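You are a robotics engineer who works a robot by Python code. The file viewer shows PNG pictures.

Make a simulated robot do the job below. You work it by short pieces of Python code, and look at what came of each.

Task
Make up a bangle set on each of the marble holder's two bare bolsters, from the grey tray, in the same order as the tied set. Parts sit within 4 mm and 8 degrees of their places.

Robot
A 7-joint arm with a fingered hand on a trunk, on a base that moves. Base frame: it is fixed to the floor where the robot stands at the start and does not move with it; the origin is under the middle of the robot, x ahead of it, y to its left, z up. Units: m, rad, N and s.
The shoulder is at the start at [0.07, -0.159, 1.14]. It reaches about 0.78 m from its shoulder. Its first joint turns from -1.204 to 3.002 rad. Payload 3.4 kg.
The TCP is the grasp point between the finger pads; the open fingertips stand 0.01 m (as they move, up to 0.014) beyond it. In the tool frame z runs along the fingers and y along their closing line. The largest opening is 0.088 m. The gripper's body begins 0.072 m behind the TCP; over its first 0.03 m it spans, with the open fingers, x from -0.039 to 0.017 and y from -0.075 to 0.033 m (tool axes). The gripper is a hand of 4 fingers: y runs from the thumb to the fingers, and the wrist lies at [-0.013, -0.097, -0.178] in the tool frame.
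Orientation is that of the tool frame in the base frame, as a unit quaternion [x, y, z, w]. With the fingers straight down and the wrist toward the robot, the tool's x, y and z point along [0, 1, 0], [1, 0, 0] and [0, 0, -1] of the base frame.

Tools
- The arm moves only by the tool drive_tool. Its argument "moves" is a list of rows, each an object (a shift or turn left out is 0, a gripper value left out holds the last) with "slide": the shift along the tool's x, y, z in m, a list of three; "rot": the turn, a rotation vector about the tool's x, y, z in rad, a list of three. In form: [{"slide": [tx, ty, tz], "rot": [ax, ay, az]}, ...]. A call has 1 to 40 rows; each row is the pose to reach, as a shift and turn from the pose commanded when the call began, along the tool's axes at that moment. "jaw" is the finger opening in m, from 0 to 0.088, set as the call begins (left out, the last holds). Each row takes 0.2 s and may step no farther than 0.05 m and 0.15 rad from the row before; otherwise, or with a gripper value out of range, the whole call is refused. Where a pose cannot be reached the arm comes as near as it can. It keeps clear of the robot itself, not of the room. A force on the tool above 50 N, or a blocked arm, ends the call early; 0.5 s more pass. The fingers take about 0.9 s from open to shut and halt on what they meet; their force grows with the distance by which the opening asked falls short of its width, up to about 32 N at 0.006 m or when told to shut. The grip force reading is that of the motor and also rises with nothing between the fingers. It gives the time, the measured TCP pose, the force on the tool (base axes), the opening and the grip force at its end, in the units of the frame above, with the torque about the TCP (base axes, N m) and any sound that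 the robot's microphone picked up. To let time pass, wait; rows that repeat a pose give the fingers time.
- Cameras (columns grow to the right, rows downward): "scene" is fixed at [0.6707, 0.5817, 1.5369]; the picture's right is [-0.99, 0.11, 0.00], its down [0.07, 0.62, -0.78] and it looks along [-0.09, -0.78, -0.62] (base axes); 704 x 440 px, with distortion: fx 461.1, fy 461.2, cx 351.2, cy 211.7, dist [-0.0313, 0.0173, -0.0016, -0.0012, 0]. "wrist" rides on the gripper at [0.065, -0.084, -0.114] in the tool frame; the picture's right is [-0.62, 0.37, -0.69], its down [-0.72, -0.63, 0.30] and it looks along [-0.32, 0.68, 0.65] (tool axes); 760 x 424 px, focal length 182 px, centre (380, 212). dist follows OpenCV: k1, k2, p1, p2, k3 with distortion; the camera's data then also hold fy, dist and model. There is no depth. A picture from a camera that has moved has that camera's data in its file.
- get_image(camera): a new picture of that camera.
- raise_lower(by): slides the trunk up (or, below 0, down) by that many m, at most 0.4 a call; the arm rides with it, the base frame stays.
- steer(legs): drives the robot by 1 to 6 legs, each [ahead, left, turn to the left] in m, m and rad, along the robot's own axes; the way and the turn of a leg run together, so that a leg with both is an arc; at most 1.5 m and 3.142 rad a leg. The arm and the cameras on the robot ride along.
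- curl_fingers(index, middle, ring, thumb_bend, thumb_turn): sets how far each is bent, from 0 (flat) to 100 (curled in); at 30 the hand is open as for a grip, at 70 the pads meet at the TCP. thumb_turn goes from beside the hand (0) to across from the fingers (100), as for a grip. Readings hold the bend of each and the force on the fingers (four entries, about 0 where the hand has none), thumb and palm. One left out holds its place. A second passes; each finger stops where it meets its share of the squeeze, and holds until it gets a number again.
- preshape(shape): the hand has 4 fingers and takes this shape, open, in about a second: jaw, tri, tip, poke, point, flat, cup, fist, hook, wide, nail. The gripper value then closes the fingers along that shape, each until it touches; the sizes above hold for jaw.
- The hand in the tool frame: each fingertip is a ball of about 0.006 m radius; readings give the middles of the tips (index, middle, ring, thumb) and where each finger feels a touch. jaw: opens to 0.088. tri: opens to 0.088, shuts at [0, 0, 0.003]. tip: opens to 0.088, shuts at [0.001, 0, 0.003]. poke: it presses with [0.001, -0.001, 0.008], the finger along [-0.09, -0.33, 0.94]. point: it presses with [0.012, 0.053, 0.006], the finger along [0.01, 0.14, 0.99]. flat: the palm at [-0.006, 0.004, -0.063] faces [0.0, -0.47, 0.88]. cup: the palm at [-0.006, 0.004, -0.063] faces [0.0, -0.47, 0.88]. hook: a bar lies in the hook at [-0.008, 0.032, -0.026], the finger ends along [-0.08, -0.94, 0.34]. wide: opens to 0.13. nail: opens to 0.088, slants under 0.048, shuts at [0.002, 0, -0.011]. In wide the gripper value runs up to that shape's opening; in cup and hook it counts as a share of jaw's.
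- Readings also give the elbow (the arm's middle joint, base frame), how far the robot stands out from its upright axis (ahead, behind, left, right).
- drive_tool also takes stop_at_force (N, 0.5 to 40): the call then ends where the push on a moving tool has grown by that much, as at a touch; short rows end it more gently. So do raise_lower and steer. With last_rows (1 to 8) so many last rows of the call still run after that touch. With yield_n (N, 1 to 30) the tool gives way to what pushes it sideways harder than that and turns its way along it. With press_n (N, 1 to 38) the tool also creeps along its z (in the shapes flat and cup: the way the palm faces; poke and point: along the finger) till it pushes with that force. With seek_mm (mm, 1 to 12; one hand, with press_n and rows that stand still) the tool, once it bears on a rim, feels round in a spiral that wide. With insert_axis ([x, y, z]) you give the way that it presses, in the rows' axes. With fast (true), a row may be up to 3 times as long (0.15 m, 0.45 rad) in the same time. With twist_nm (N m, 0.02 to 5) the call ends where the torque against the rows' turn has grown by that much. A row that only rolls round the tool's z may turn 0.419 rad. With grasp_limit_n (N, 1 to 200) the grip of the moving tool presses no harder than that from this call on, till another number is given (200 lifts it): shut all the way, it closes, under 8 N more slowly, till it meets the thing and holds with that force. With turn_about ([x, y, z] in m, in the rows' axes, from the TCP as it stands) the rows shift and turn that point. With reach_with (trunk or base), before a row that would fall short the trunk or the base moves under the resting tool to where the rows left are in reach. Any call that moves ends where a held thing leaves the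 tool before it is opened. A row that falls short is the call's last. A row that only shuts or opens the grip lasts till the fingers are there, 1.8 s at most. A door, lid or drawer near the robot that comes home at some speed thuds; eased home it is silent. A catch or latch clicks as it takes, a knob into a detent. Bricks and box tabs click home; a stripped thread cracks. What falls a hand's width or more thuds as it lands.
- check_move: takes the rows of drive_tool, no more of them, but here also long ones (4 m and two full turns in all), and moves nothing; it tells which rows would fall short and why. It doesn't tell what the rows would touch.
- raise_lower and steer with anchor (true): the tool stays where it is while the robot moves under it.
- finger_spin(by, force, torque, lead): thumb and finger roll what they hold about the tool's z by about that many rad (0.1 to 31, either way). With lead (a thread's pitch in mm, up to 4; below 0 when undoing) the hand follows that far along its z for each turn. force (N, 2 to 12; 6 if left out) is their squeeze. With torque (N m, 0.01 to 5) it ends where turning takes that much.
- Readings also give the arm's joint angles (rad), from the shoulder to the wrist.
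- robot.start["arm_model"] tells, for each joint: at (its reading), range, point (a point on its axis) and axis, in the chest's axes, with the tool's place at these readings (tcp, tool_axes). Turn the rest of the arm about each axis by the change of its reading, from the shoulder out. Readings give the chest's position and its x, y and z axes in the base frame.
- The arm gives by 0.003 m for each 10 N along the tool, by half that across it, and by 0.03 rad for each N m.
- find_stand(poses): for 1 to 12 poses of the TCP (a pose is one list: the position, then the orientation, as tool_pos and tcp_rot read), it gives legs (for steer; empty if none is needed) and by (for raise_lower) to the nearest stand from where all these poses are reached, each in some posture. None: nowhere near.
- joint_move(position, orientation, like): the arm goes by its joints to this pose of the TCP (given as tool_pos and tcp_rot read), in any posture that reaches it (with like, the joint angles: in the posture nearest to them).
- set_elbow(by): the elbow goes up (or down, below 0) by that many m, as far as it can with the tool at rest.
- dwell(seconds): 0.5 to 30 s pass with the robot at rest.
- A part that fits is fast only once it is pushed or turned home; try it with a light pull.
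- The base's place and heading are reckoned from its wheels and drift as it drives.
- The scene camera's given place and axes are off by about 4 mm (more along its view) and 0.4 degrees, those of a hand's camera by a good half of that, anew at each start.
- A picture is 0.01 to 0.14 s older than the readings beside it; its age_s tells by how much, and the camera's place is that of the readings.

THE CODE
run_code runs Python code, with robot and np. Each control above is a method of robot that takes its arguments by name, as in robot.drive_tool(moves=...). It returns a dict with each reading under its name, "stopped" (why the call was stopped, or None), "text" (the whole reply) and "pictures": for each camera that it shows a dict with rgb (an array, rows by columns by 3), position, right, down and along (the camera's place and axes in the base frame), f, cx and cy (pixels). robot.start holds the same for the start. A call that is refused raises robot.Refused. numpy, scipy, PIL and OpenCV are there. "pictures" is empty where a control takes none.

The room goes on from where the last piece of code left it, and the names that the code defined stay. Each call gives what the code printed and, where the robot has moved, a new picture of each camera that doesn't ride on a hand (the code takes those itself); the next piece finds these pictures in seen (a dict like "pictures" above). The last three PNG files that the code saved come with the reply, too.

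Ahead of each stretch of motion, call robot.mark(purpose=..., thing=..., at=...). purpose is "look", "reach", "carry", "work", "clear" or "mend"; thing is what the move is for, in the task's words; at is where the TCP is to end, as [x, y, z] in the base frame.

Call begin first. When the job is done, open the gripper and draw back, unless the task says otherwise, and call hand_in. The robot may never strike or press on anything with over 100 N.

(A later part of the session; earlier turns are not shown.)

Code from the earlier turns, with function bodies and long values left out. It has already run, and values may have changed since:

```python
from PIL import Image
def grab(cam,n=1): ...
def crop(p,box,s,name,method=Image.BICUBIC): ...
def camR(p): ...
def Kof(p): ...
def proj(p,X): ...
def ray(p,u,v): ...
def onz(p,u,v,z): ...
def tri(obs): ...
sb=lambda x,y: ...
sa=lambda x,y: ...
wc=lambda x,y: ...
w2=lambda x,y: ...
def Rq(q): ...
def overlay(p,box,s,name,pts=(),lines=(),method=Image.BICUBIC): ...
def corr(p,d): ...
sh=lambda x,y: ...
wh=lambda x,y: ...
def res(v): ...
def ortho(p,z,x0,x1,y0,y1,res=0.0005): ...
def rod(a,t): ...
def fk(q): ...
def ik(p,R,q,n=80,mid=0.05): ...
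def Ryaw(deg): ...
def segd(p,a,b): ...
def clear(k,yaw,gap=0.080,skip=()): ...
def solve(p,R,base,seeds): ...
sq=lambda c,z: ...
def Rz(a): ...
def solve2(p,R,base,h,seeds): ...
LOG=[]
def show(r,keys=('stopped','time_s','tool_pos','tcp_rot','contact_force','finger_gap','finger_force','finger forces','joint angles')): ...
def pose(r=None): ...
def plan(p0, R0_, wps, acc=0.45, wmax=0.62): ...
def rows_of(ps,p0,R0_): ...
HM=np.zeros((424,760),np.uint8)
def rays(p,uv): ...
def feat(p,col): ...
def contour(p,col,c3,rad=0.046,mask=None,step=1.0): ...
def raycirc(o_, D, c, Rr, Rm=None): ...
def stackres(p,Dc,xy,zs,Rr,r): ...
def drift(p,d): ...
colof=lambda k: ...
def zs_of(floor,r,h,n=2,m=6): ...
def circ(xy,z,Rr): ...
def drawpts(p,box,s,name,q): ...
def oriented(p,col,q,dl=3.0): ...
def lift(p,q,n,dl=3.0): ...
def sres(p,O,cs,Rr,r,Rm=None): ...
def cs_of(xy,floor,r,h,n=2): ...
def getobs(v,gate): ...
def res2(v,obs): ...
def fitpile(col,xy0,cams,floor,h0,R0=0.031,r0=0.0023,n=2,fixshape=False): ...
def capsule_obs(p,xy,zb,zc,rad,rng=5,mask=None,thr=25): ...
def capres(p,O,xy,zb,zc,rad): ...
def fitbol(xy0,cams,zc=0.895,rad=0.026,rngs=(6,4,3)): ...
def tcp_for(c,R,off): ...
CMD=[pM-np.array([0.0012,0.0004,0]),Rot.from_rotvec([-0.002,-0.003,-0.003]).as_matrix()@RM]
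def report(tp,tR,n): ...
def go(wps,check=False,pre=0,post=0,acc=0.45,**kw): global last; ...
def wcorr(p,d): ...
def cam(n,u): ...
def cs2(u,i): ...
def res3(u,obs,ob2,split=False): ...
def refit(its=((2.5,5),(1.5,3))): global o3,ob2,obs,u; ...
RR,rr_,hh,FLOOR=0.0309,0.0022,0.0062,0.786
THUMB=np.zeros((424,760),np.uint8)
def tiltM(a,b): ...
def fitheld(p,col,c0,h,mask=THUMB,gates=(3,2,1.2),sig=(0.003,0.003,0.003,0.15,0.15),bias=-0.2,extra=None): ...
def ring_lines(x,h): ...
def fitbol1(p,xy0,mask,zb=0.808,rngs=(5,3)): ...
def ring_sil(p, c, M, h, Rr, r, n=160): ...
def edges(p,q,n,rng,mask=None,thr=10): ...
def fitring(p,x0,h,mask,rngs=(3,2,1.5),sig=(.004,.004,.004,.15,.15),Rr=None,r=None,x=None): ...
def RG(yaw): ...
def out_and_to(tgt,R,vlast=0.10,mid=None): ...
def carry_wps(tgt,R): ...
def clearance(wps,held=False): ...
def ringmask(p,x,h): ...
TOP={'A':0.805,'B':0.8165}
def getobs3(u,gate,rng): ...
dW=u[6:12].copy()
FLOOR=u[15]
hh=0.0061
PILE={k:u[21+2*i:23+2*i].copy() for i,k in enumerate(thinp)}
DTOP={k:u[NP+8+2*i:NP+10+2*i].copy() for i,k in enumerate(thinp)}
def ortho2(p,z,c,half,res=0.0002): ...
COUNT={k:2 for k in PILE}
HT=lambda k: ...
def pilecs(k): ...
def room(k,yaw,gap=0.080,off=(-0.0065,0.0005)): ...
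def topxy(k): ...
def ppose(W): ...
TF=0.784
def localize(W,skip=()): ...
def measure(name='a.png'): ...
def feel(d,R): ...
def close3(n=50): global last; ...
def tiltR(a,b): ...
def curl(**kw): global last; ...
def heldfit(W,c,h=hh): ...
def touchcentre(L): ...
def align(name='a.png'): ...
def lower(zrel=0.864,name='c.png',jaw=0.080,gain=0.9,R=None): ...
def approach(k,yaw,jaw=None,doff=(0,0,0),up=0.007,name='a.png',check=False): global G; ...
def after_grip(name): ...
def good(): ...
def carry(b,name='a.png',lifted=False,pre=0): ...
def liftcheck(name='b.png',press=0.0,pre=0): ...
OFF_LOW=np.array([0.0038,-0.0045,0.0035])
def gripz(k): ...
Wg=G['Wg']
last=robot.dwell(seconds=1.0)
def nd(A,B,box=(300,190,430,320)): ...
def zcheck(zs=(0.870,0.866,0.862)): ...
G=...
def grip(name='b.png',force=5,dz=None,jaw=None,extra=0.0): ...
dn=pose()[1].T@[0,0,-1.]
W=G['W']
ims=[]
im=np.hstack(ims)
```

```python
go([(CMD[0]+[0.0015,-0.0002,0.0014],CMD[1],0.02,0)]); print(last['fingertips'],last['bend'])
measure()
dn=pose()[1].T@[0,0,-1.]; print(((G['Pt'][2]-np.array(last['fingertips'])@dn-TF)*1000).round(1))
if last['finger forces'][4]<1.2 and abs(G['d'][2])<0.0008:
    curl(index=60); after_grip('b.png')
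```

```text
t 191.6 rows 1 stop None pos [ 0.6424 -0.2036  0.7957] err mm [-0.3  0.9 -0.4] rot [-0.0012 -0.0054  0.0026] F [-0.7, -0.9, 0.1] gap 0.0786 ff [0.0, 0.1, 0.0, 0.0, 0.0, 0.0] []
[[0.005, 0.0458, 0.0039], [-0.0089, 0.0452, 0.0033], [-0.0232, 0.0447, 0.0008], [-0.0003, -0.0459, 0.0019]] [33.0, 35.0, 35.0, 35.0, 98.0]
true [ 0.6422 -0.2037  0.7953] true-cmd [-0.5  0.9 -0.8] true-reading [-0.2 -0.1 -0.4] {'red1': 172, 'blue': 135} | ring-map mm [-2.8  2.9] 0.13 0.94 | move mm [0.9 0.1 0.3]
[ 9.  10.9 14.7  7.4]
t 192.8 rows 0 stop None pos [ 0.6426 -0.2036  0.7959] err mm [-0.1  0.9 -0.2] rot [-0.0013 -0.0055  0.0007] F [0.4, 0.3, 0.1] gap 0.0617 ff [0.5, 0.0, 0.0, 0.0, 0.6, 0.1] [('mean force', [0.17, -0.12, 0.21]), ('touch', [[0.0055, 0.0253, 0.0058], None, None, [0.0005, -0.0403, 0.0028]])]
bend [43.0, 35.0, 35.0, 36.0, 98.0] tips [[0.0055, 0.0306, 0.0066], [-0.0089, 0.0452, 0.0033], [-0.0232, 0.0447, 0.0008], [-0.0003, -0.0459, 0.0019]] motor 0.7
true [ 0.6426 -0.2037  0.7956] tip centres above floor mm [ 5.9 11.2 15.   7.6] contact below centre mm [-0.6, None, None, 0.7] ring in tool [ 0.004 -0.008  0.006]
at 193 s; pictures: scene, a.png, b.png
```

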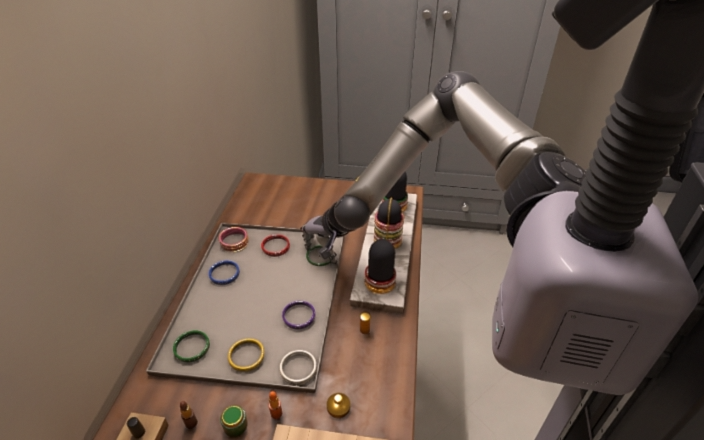

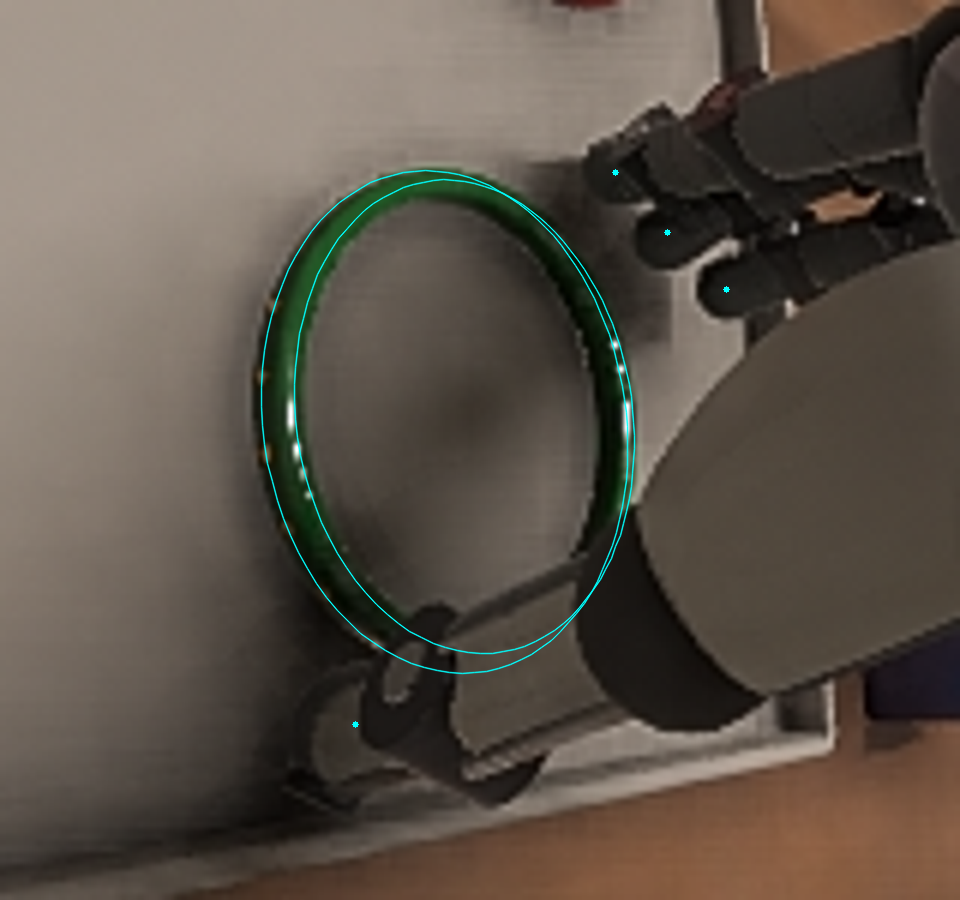

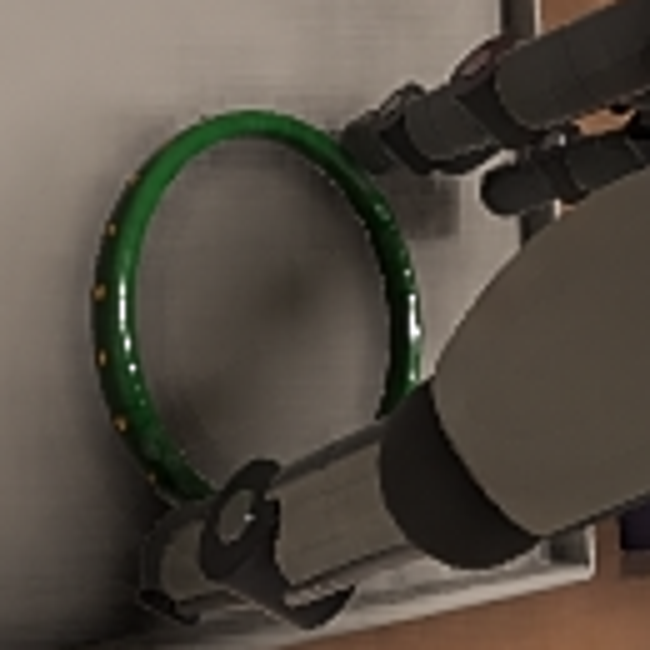

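```python
Wg=G['Wg']
ok=liftcheck('b.png',press=0.002,pre=1); print(ok)
def cmp_(W0,W1,name='a.png'):
    for W_ in (W0,W1):
        p=corr(W_,dW); P,Rm=ppose(W_)
        x,Q,med,fr=fitring(p,np.r_[P+Rm@G['c'],0,0],hh,THUMB,rngs=(4,2.5,1.5),sig=(.01,.01,.01,.1,.1)); print((Rm.T@(x[:3]-P)*1000).round(1),x[3:].round(3),round(med,2),round(fr,2))
    ims=[]
    for W_ in (W0,W1):
        a=W_['rgb'].astype(float); a=(255*(a/255)**0.6).astype(np.uint8)
        ims.append(np.vstack([a[275:325,315:365],a[200:250,350:400]]))
    im=np.hstack(ims); Image.fromarray(im).resize((900,900),Image.BICUBIC).save(name)
cmp_(Wg,grab('wrist',3))
```

```text
STOPPED time_s: 193.5
tool_pos: [0.6425, -0.2036, 0.7958]
tcp_rot: [0.932, 0.358, -0.037, 0.038]
contact_force: [-0.5, -0.6, -0.1]
torque: [0.03, 0.03, -0.06]
finger_gap: 0.0647
finger_force: 0.0
shape: fingers
bend: [41.0, 35.0, 35.0, 36.0, 98.0]
finger forces: [0.1, 0.1, 0.0, 0.0, 0.0, 0.1]
fingertips: [[0.0056, 0.0335, 0.0062], [-0.0089, 0.0452, 0.0033], [-0.0232, 0.0447, 0.0008], [-0.0003, -0.0459, 0.0019]]
joint angles: [1.944, 1.056, 0.511, 1.925, -2.566, -0.925, 1.855]
elbow: [0.3707, -0.1889, 1.1662]
joints allow a turn about the tool's z of: [2.967, -4.538]
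trunk travel left (down, up): [-0.761, 0.079]
robot x, y, heading: [0.3071, 0.2584, -0.358]
stands out: [0.534, 0.26, 0.26, 0.473]
chest position: [0.3043, 0.258, 1.1374]
chest axes: [[0.936, -0.3521, -0.0005], [0.3521, 0.936, 0.0016], [-0.0001, -0.0016, 1.0]]
stopped in row 2: the held thing left the tool; the commanded pose is now the measured one
t 193.5 rows 3 stop stopped in row 2: the held thing left the tool; the commanded pose is now the measured one pos [ 0.6425 -0.2036  0.7958] err mm [-0.2  0.9  1.7] rot [-0.0013 -0.0055  0.0007] F [-0.5, -0.6, -0.1] gap 0.0647 ff [0.1, 0.1, 0.0, 0.0, 0.0, 0.1] [('stopped in row 2', 'the held thing left the tool; the commanded pose is now the measured one')]
t 194.5 rows 3 stop None pos [ 0.6427 -0.203   0.8065] err mm [-0.   1.5 -1.6] rot [ 0. -0. -0.] F [0.2, 0.4, 0.1] gap 0.0646 ff [0.0, 0.0, 0.1, 0.0, 0.0, 0.1] []
[[0.0056, 0.0335, 0.0062], [-0.0089, 0.0452, 0.0033], [-0.0232, 0.0447, 0.0008], [-0.0003, -0.0459, 0.0019]] [41.0, 35.0, 35.0, 36.0, 98.0] below [None, None, None, None]
False
[ 3.5 -6.8  9.1] [-0.026 -0.017] 0.16 0.95
[ 3.  -1.9 16.8] [-0.027 -0.225] 0.41 0.6
at 195 s; pictures: scene, b.png, a.png
```

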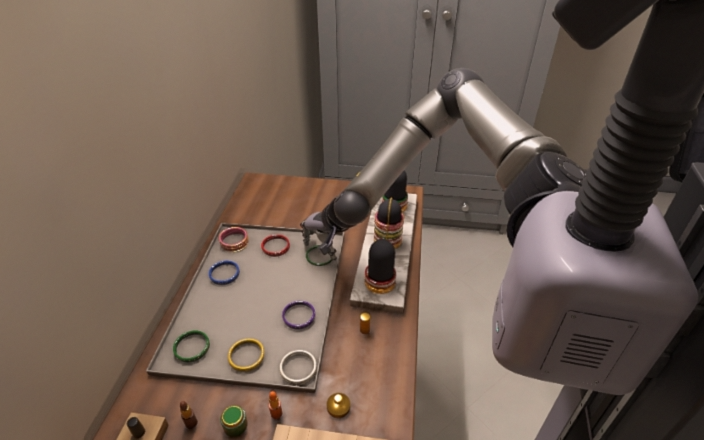

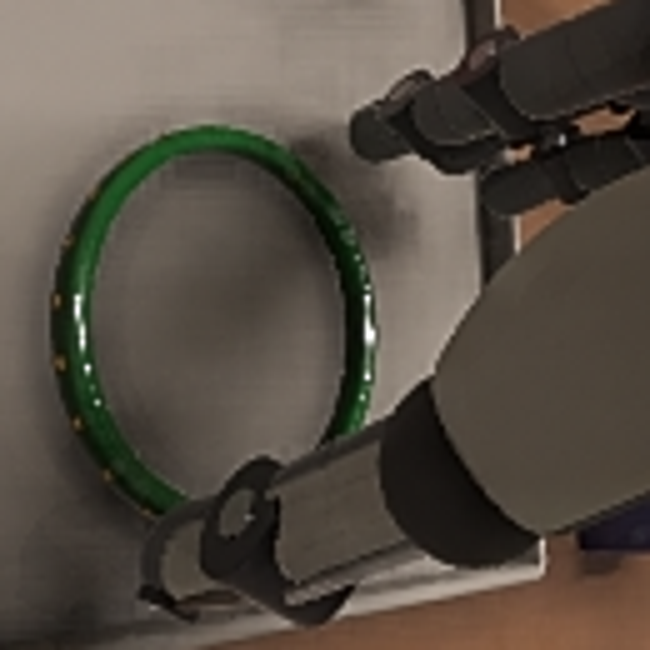

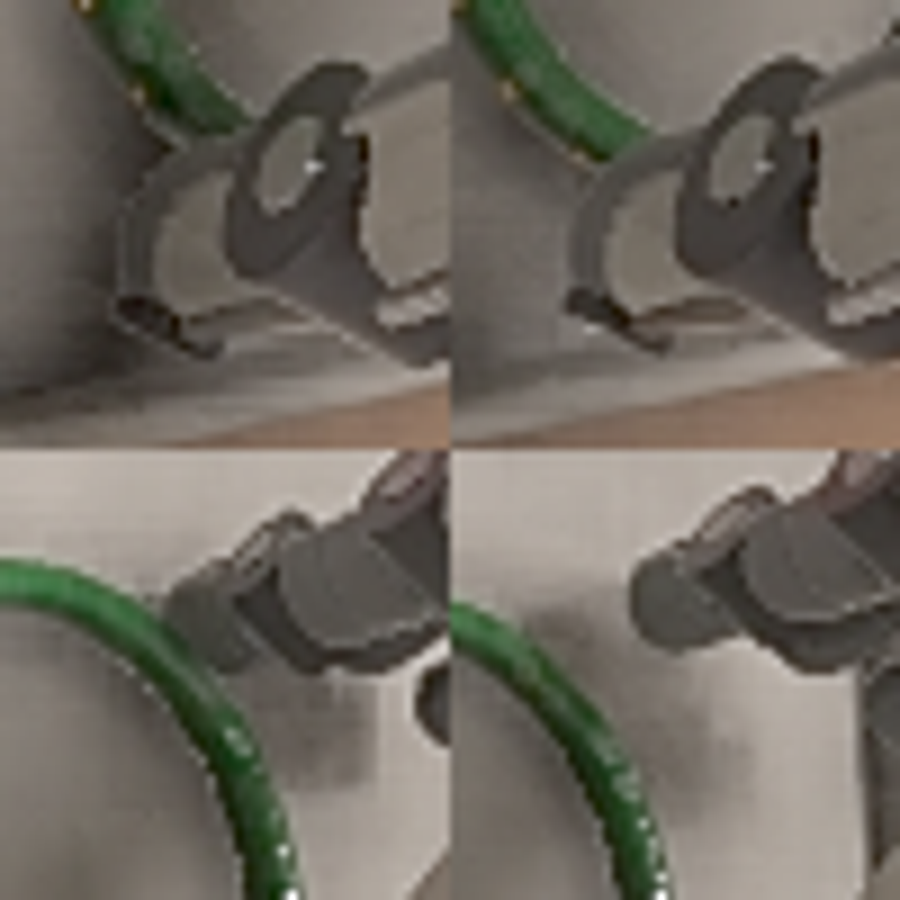

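```python
RT_LOW=tiltR(0.10,-0.055)
def measure(name='a.png',start=None):
    k=G['k']; W=grab('wrist',3); x,p,ob=localize(W,skip=(k,) if COUNT[k]==1 else ()); P,Rm=ppose(W); H=COUNT[k]*HT(k); wide=HT(k)>.008
    xy0=(PILE[k] if COUNT[k]==2 else topxy(k)) if start is None else start
    for it in range(2):
        xr,Q,med,fr=fitring(p,[*xy0,FLOOR+H/2,0,0],H,HM,rngs=(4,2.5,1.5),sig=(.004,.004,.0001,.002,.002),Rr=.0312 if wide else None,r=.0025 if wide else None)
        if np.linalg.norm(xr[:2]-xy0)<0.002: break
        xy0=xr[:2]
    xy=xr[:2]+(DTOP[k]/2 if COUNT[k]==2 else 0); Pt=P+x[:3]; G['xy']=xy
    G['d']=tcp_for([*xy,gripz(k)],G['R'],G['off'])-Pt; G['W']=W; G['Pt']=Pt; G['bias']=Pt-CMD[0]
    print('true',Pt,'true-cmd',(G['bias']*1000).round(1),'true-reading',((Pt-pose()[0])*1000).round(1),ob,'| ring-map mm',((xy-topxy(k))*1000).round(1),round(med,2),round(fr,2),'| move mm',(G['d']*1000).round(1))
    overlay(p,(280,180,440,330),6,name,lines=[circ(xy,FLOOR+H,RR),circ(xy,FLOOR+H-HT(k)/2,RR+rr_)],pts=[np.array(last['fingertips'])@Rm.T+Pt])
G['RT']=RT_LOW; G['R']=Ryaw(-48)@RT_LOW
measure(start=np.array([0.640,-0.195]))
PILE['green1']=G['xy'].copy(); DTOP['green1']=np.zeros(2)
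for y in (-48,-54,-60): print(y,room('green1',y,0.080,OFF_LOW[:2]))
print(G['xy'],CMD[0],OFF_LOW,gripz('green1'))
```

```text
true [ 0.6429 -0.2032  0.8076] true-cmd [ 0.2  1.3 -0.5] true-reading [ 0.2 -0.2  1.1] {'red1': 171, 'blue': 161} | ring-map mm [-5.2  5.5] 0.18 0.91 | move mm [ -2.2   2.3 -11.9]
-48 [28 32 20  1]
-54 [32 29 18  3]
-60 [35 26 16  6]
[ 0.6403 -0.1955] [ 0.6427 -0.2045  0.8081] [ 0.0038 -0.0045  0.0035] 0.7916000000000001
at 195 s; pictures: a.png
```

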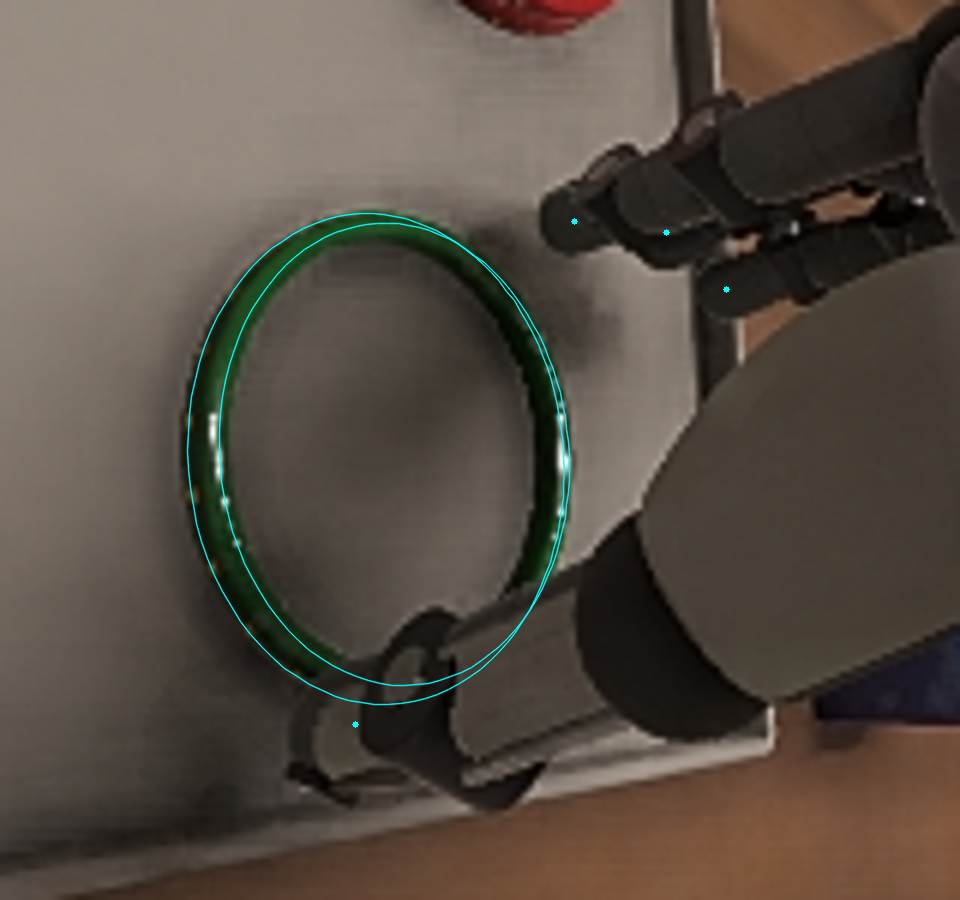

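```python
yaw=-62; G['R']=Ryaw(yaw)@RT_LOW
T=tcp_for([*G['xy'],gripz('green1')],G['R'],G['off']); print(room('green1',yaw,0.080,OFF_LOW[:2]))
WP=[(T+[0,0,0.0065]-G['bias'],G['R'],0.03,0)]; print(clearance(WP))
robot.mark(purpose='mend',thing='green bangle on the grey tray',at=[float(a) for a in T])
go(WP,jaw=0.081); print(last['fingertips'],last['bend']); measure()
```

```text
[34 25 15  7]
{'A': 41, 'B': 185, 'M': 75}
t 195.8 rows 3 stop None pos [ 0.6379 -0.2024  0.8033] err mm [-1.3 -0.3  0.6] rot [-0.0033  0.0021  0.0032] F [-0.1, -0.3, 0.1] gap 0.0811 ff [0.0, 0.1, 0.0, 0.0, 0.0, 0.1] []
[[0.0054, 0.0461, 0.0032], [-0.0092, 0.0463, 0.0038], [-0.0235, 0.0476, 0.0006], [-0.0004, -0.0474, 0.0028]] [33.0, 33.0, 33.0, 33.0, 98.0]
true [ 0.6378 -0.2012  0.8029] true-cmd [-1.3  1.   0.2] true-reading [-0.1  1.2 -0.4] {'red1': 189, 'blue': 56} | ring-map mm [-0.1  0.3] 0.15 0.94 | move mm [ 1.4  0.6 -7.2]
at 196 s; pictures: scene, a.png
```

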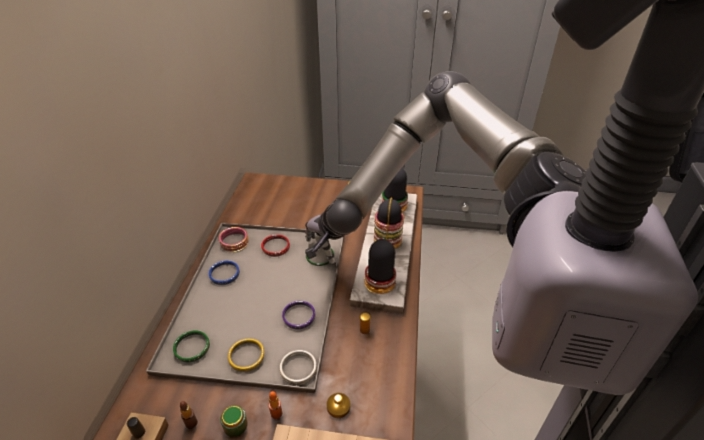

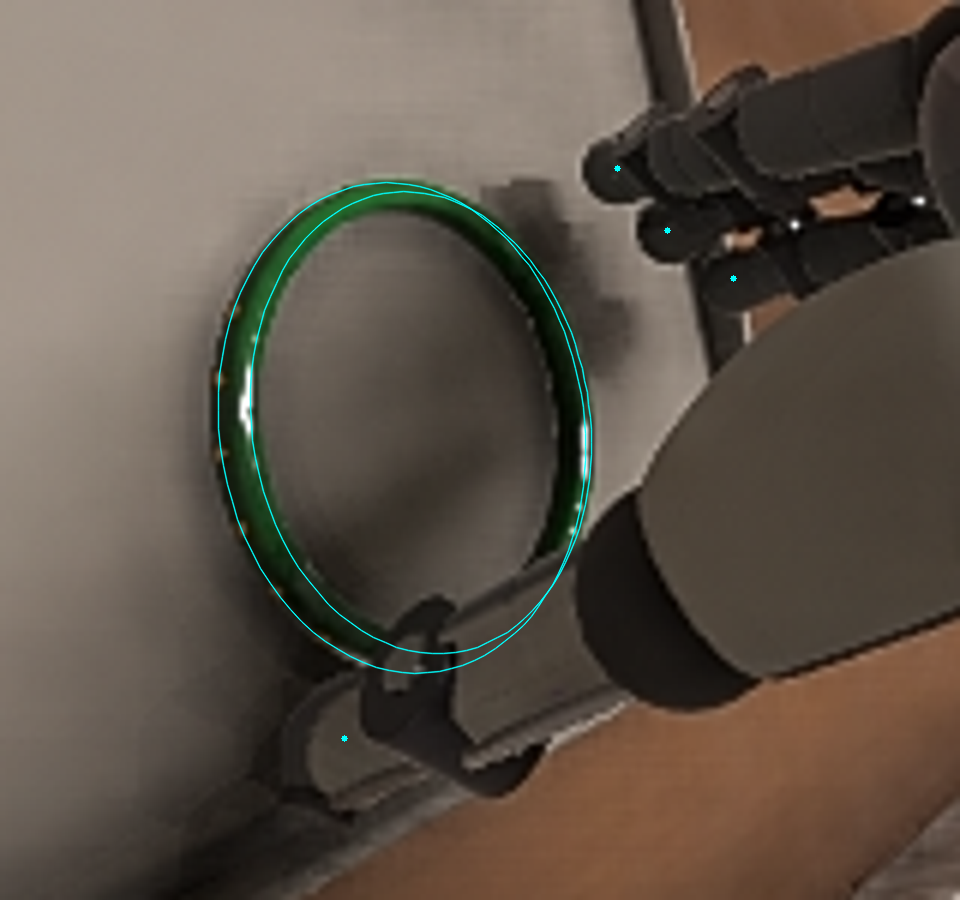

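```python
def settle(s=0.5):
    global last
    last=robot.dwell(seconds=s); LOG.append({k:v for k,v in last.items() if k!='pictures'}); print('settled',last['time_s'],last['finger forces'],last.get('touch'),last['fingertips'][0],last['fingertips'][3])
def grip(name='b.png',force=5,dz=None,jaw=None,extra=0.0):
    d=G['d']+np.r_[(G['R']@[0,-extra,0])[:2],0]; kw={'jaw':jaw} if jaw else {}
    if G['low']:
        e=CMD[0]+d+[0,0,0.0003 if dz is None else dz]
        go(([(CMD[0]+[d[0],d[1],d[2]*0.2],CMD[1],0.02,0.001)] if np.linalg.norm(d[:2])>0.002 else [])+[(e,CMD[1],0.02,0)],grasp_limit_n=10); print(last['fingertips'])
        if max(last['finger forces'])>0.9: print('touching already'); crop(grab('wrist',3),(300,190,430,320),5,name); return
        curl(index=60)
        if last['finger forces'][4]<1.1: settle(0.6)
    else:
        go([(CMD[0]+d+[0,0,-0.0010 if dz is None else dz],CMD[1],0.025,0)],**kw)
        go([],pre=1,jaw=0.0,grasp_limit_n=force)
    print(last['fingertips'],last['finger_force'])
    if touchcentre(last) is None: crop(grab('wrist',3),(300,190,430,320),5,name); return
    after_grip(name)
grip()
```

```text
t 196.7 rows 2 stop None pos [ 0.6398 -0.2019  0.796 ] err mm [-0.8 -0.3  0.2] rot [-0.0014  0.0026  0.0031] F [-0.4, -0.6, 0.0] gap 0.0811 ff [0.0, 0.0, 0.0, 0.1, 0.0, 0.1] []
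[[0.0054, 0.0461, 0.0032], [-0.0092, 0.0463, 0.0038], [-0.0235, 0.0476, 0.0006], [-0.0004, -0.0474, 0.0028]]
t 198.2 rows 0 stop None pos [ 0.6398 -0.2017  0.7956] err mm [-0.8 -0.1 -0.2] rot [-0.0014  0.0026  0.0031] F [-0.5, 0.4, -0.6] gap 0.0628 ff [1.6, 0.1, 0.1, 0.0, 1.5, 0.0] [('mean force', [0.15, 0.25, 0.18]), ('touch', [[0.0043, 0.0246, 0.0056], None, None, [-0.0007, -0.0448, 0.0027]])]
bend [47.0, 33.0, 33.0, 33.0, 98.0] tips [[0.0049, 0.0276, 0.006], [-0.0092, 0.0463, 0.0038], [-0.0235, 0.0476, 0.0006], [-0.0017, -0.049, 0.0019]] motor 1.8
[[0.0049, 0.0276, 0.006], [-0.0092, 0.0463, 0.0038], [-0.0235, 0.0476, 0.0006], [-0.0017, -0.049, 0.0019]] 1.8
true [ 0.6398 -0.2006  0.7962] tip centres above floor mm [ 7.3 11.9 16.6  7.8] contact below centre mm [-0.3, None, None, 0.7] ring in tool [ 0.0028 -0.0105  0.0066]
at 198 s; pictures: scene, b.png
```

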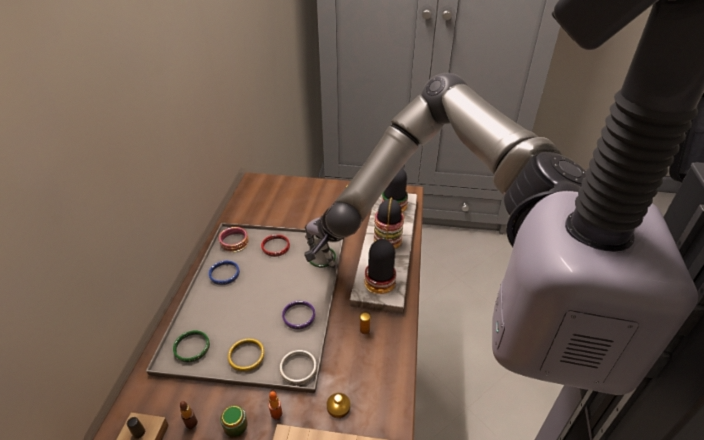

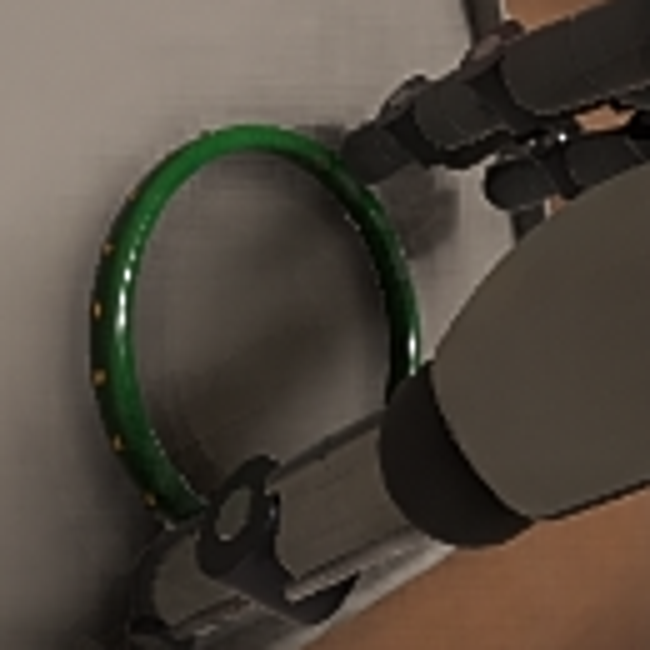

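```python
def liftcheck(name='b.png',press=0.0,pre=0):
    p0=CMD[0].copy(); k=G['k']
    robot.mark(purpose='carry',thing=colof(k)+' bangle from the tray',at=[float(a) for a in p0+[0,0,0.012]])
    if press:
        go([(p0+[0,0,-press],CMD[1],0.008,0)],pre=pre)
        if last['stopped'] or last['contact_force'][2]<0.8 and max(last['finger forces'])<2.2: print('not seated'); return False
    go([(p0+[0,0,0.004],CMD[1],0.015,0.001),(p0+[0,0,0.012],CMD[1],0.03,0)],acc=0.2)
    tp=np.array(last['fingertips']); dn=pose()[1].T@[0,0,-1.]; T=last.get('touch') or [None]*4
    below=[None if t is None else round(float(1000*(np.array(t)-f)@dn),1) for t,f in zip(T,tp)]
    W=grab('wrist',3); crop(W,(300,190,430,330),5,name); tc=touchcentre(last); print(tp.tolist(),last['bend'],'below',below)
    if tc is None or last['stopped']: return False
    hf=heldfit(W,[tc[0]+.0005,tc[1]-.0005,G['c'][2]]); G['c']=hf[0]; Rm=ppose(W)[1]; n=Rm.T@tiltM(*hf[1])[:,2]
    above=[round(float(1000*((f-hf[0]-[-0.0009,0.0018,0.0018])@n-hh/2)),1) for f in tp[[0,3]]]
    print('held',hf,'tip centres above top edge mm (index, thumb)',above)
    cmp_(G['Wg'],W)
    return max(above)<2.8 and last['finger forces'][4]>1.0
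print(liftcheck('b.png',press=0.0035))
```

```text
STOPPED time_s: 199.4
tool_pos: [0.6409, -0.2008, 0.7958]
tcp_rot: [0.968, 0.243, -0.043, 0.039]
contact_force: [-0.1, -0.8, 1.2]
torque: [0.03, 0.01, 0.05]
finger_gap: 0.0619
finger_force: 2.5
shape: fingers
bend: [48.0, 33.0, 33.0, 30.0, 98.0]
finger forces: [2.8, 0.0, 0.0, 0.1, 2.3, 0.0]
fingertips: [[0.0044, 0.0256, 0.0065], [-0.0092, 0.0463, 0.0038], [-0.0235, 0.0476, 0.0006], [0.0003, -0.0497, 0.001]]
touch: [[0.0061, 0.0224, 0.0065], -, -, [-0.0008, -0.046, 0.003]]
joint angles: [1.892, 0.97, 0.567, 1.904, -2.445, -1.103, 2.037]
elbow: [0.3935, -0.1837, 1.1684]
joints allow a turn about the tool's z of: [1.745, -4.712]
trunk travel left (down, up): [-0.761, 0.079]
robot x, y, heading: [0.3071, 0.2584, -0.358]
stands out: [0.523, 0.26, 0.26, 0.46]
chest position: [0.3043, 0.258, 1.1373]
chest axes: [[0.936, -0.3521, -0.0005], [0.3521, 0.936, 0.0016], [-0.0001, -0.0016, 1.0]]
stopped in row 3: the held thing left the tool; the commanded pose is now the measured one
t 199.4 rows 3 stop stopped in row 3: the held thing left the tool; the commanded pose is now the measured one pos [ 0.6409 -0.2008  0.7958] err mm [0.3 0.8 3.5] rot [-0.0014  0.0026  0.0031] F [-0.1, -0.8, 1.2] gap 0.0619 ff [2.8, 0.0, 0.0, 0.1, 2.3, 0.0] [('touch', [[0.0061, 0.0224, 0.0065], None, None, [-0.0008, -0.046, 0.003]]), ('stopped in row 3', 'the held thing left the tool; the commanded pose is now the measured one')]
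not seated
False
at 199 s; pictures: scene
```

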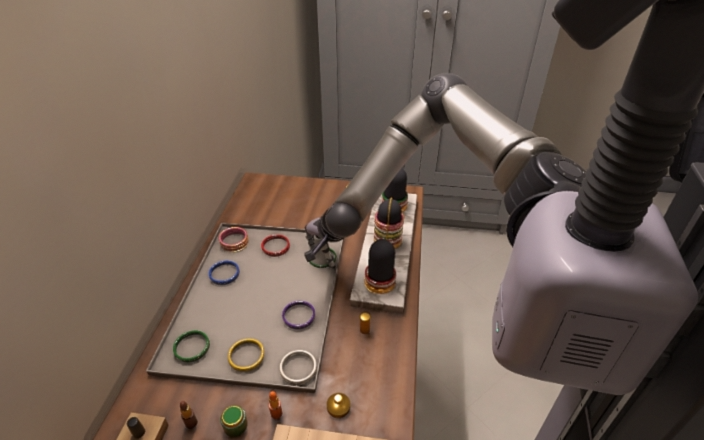

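```python
Wg0=G['Wg']; after_grip('b.png'); cmp_(Wg0,G['Wg']); print(CMD[0])
```

```text
true [ 0.6401 -0.2007  0.7958] tip centres above floor mm [ 6.3 11.5 16.2  8. ] contact below centre mm [0.3, None, None, 1.7] ring in tool [ 0.0032 -0.0121  0.006 ]
[ 2.3 -9.4  8.6] [-0.032 -0.013] 0.15 0.93
[  2.1 -11.2   8.7] [-0.027 -0.008] 0.16 0.92
[ 0.6417 -0.2007  0.796 ]
at 199 s; pictures: b.png, a.png
```

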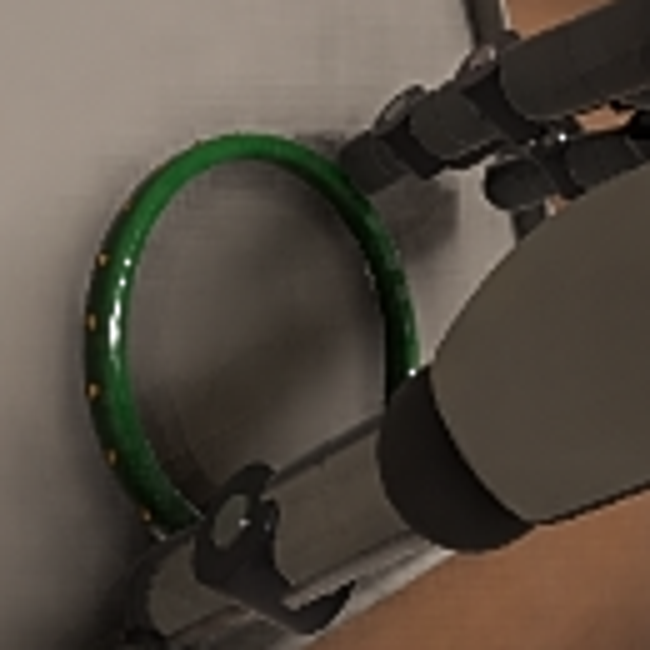

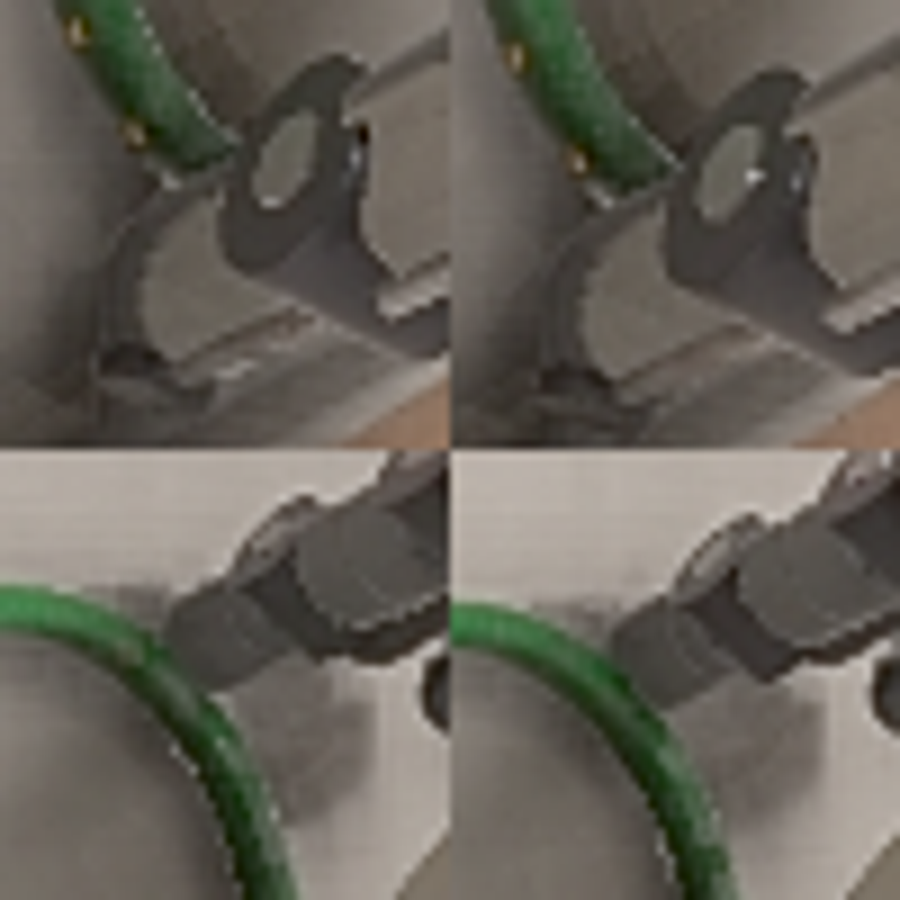

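```python
t_=np.array([0.005,0.0256,0.0065]); RTn=tiltR(0.10,-0.083); Rn=CMD[1]@G['RT'].T@RTn
pn=CMD[0]+CMD[1]@t_-Rn@t_-[0,0,0.0008]
robot.mark(purpose='mend',thing='green bangle on the grey tray',at=[float(a) for a in pn])
go([(pn,Rn,0.008,0)]); G['RT']=RTn; G['R']=Rn
print(last['fingertips'],last['bend']); Wg0=G['Wg']; after_grip('b.png'); cmp_(Wg0,G['Wg']); print(ppose(G['Wg'])[1].T@[0,0,-1])
```

```text
t 200.1 rows 1 stop None pos [ 0.6415 -0.2011  0.7943] err mm [-0.1 -0.5 -0.2] rot [ 0.0049 -0.0001 -0.004 ] F [-1.4, -1.0, 3.4] gap 0.0624 ff [2.7, 0.0, 0.1, 0.0, 3.9, 0.0] [('touch', [[0.0066, 0.0226, 0.0068], None, None, [-0.0013, -0.0471, 0.0019]])]
[[0.0044, 0.0256, 0.0065], [-0.0092, 0.0463, 0.0038], [-0.0235, 0.0476, 0.0006], [-0.0009, -0.0508, 0.0022]] [48.0, 33.0, 33.0, 30.0, 98.0]
true [ 0.6407 -0.2001  0.795 ] tip centres above floor mm [ 6.2 11.8 16.5  4.8] contact below centre mm [0.8, None, None, -0.6] ring in tool [ 0.0032 -0.0125  0.0049]
[  2.1 -11.2   8.7] [-0.027 -0.008] 0.16 0.92
[  1.7 -11.4   7.5] [-0.023 -0.01 ] 0.13 0.96
[ 0.0973 -0.0804  0.992 ]
at 200 s; pictures: scene, b.png, a.png
```

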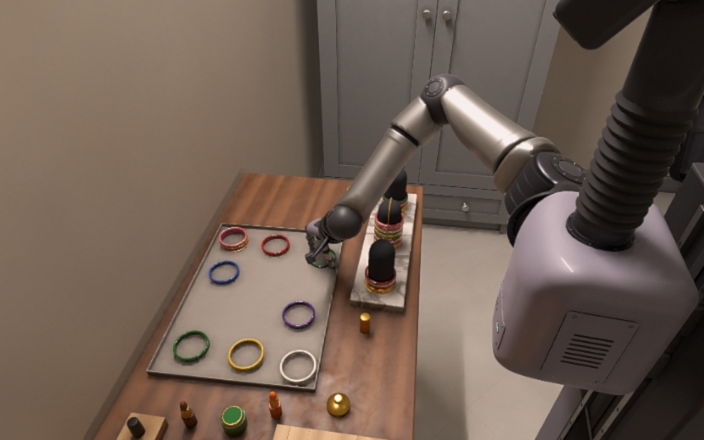

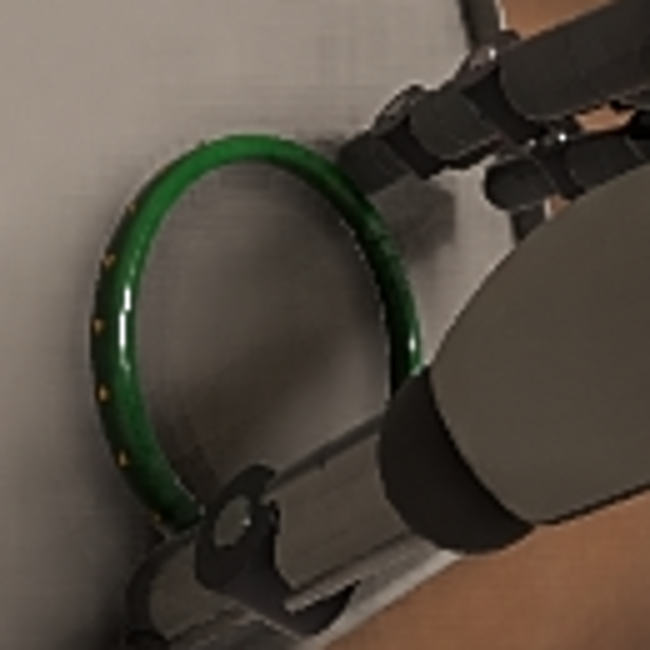

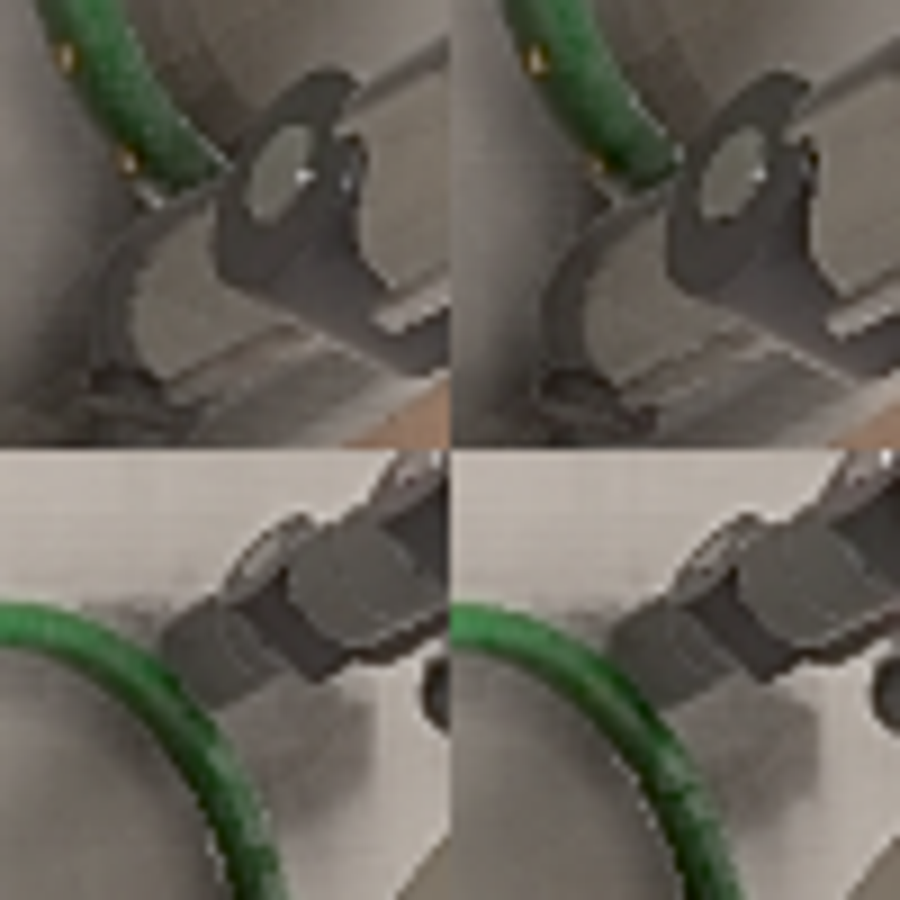

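```python
ok=liftcheck('b.png'); print(ok)
if ok:
    G['c']=G['c']+[0,0.0005,-0.0007]
    ok=carry('A',lifted=True)
    if ok: zcheck((0.876,0.872,0.868))
```

```text
t 201.4 rows 3 stop None pos [ 0.6416 -0.2     0.8059] err mm [ 0.   0.6 -0.6] rot [-0.0009 -0.0018 -0.0062] F [0.2, 0.3, 0.4] gap 0.0619 ff [2.1, 0.0, 0.1, 0.0, 2.1, 0.0] [('touch', [[0.0058, 0.0218, 0.006], None, None, [-0.0008, -0.0448, 0.0019]])]
[[0.0044, 0.0256, 0.0065], [-0.0092, 0.0463, 0.0038], [-0.0235, 0.0476, 0.0006], [0.0003, -0.0497, 0.0011]] [48.0, 33.0, 33.0, 30.0, 98.0] below [-0.0, None, None, 0.3]
held (array([ 0.0026, -0.0126,  0.0065]), array([-0.024, -0.035]), 0.13, 0.91) tip centres above top edge mm (index, thumb) [0.1, 2.5]
[  1.7 -11.4   7.5] [-0.023 -0.009] 0.14 0.96
[  2.6 -12.5   6.6] [-0.025 -0.035] 0.13 0.9
True
clear {'A': -1, 'B': 173, 'M': 73}
t 206.0 rows 17 stop None pos [ 0.5292 -0.0765  0.9226] err mm [-0.4  0.7 -2. ] rot [-0.001  -0.0069 -0.0031] F [-0.5, 0.1, 0.4] gap 0.0618 ff [2.0, 0.0, 0.0, 0.0, 2.0, 0.0] [('touch', [[0.0059, 0.0222, 0.0055], None, None, [-0.0013, -0.0452, 0.0035]])]
ring tool [ 0.0029 -0.0131  0.0057] tilt [ 0.03 -0.02] touch c [ 0.0027 -0.0113] fit 0.17 0.89 | bolster [ 0.5213 -0.0806  0.8918] 34 | bolster-ring mm [ 3.  -1.8] bias [-0.5  1.7 -1.4]
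0.876 {'A': 0, 'B': 186, 'M': 73}
0.872 {'A': 0, 'B': 184, 'M': 73}
0.868 {'A': 0, 'B': 182, 'M': 73}
at 206 s; pictures: scene, b.png, a.png
```

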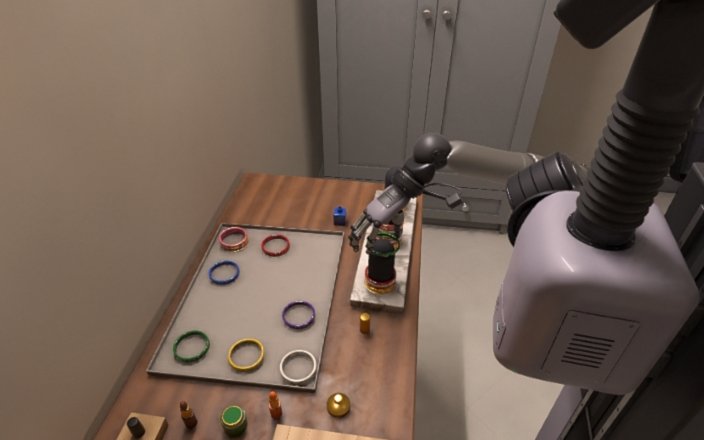

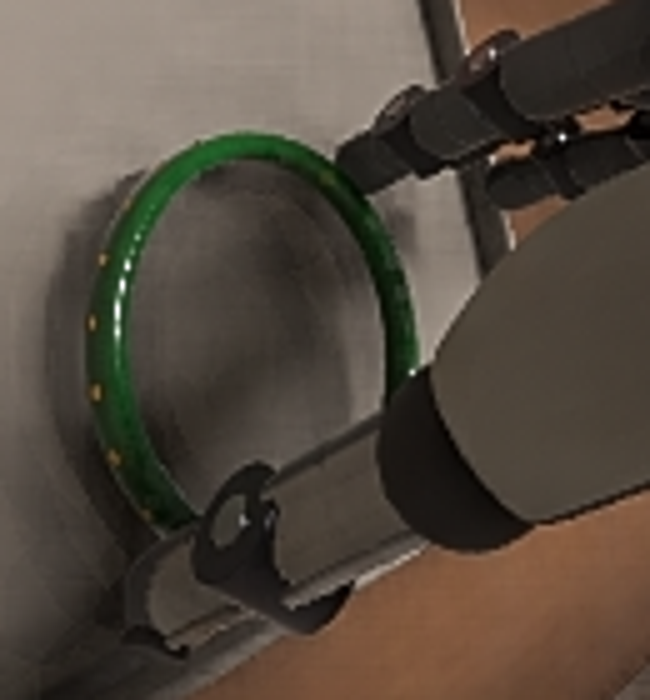

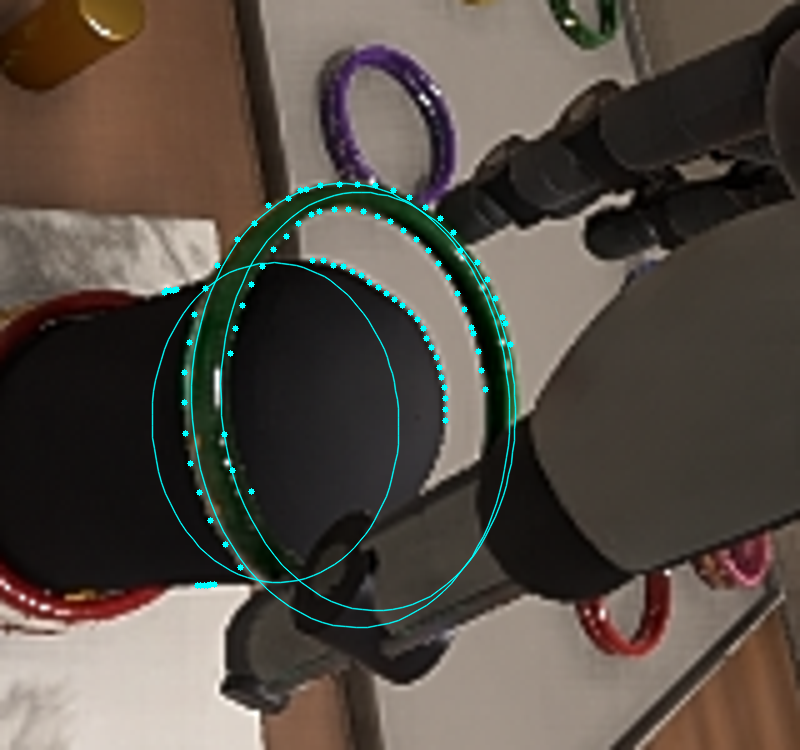

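```python
print(lower(0.869,jaw=0.088,gain=0.7)); print(TOP)
for y in (10,0,-20):
    G0=G; approach('yellow',y,check=True); G=G0
```

```text
t 207.7 rows 6 stop None pos [ 0.5298 -0.0788  0.8695] err mm [-1.9 -0.3 -0.9] rot [-0.001  -0.0069 -0.0031] F [-0.4, -0.5, 0.4] gap 0.0618 ff [2.0, 0.0, 0.0, 0.0, 2.9, 0.0] [('touch', [[0.0058, 0.0214, 0.0058], None, None, [-0.0009, -0.0445, 0.003]])]
low: bolster-ring mm [1.6 1.5] 6 z 0.8695
t 208.8 rows 1 stop None pos [ 0.5312 -0.079   0.8687] err mm [-0.5 -0.5 -1.7] rot [-0.001  -0.0069 -0.0031] F [0.2, 0.6, -0.3] gap 0.0813 ff [0.1, 0.0, 0.1, 0.1, 0.1, 0.0] [('mean force', [-0.57, 0.01, -0.01])]
True
{'A': 0.8409, 'B': 0.8409}
room [19 31 22 21] clear {'A': 0, 'B': 189, 'M': 73}
15 every row is in reach
fingertips at the last pose, as now bent (base frame): [[0.84, 0.075, 0.795], [0.843, 0.062, 0.792], [0.847, 0.048, 0.794], [0.742, 0.054, 0.794]]
room [26 27 22 17] clear {'A': 0, 'B': 189, 'M': 73}
15 every row is in reach
fingertips at the last pose, as now bent (base frame): [[0.843, 0.067, 0.795], [0.843, 0.053, 0.792], [0.845, 0.039, 0.793], [0.743, 0.063, 0.794]]
room [25 25 28 15] clear {'A': 0, 'B': 188, 'M': 73}
16 every row is in reach
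fingertips at the last pose, as now bent (base frame): [[0.844, 0.05, 0.795], [0.839, 0.037, 0.792], [0.836, 0.023, 0.793], [0.749, 0.08, 0.794]]
at 209 s; pictures: scene, c.png
```

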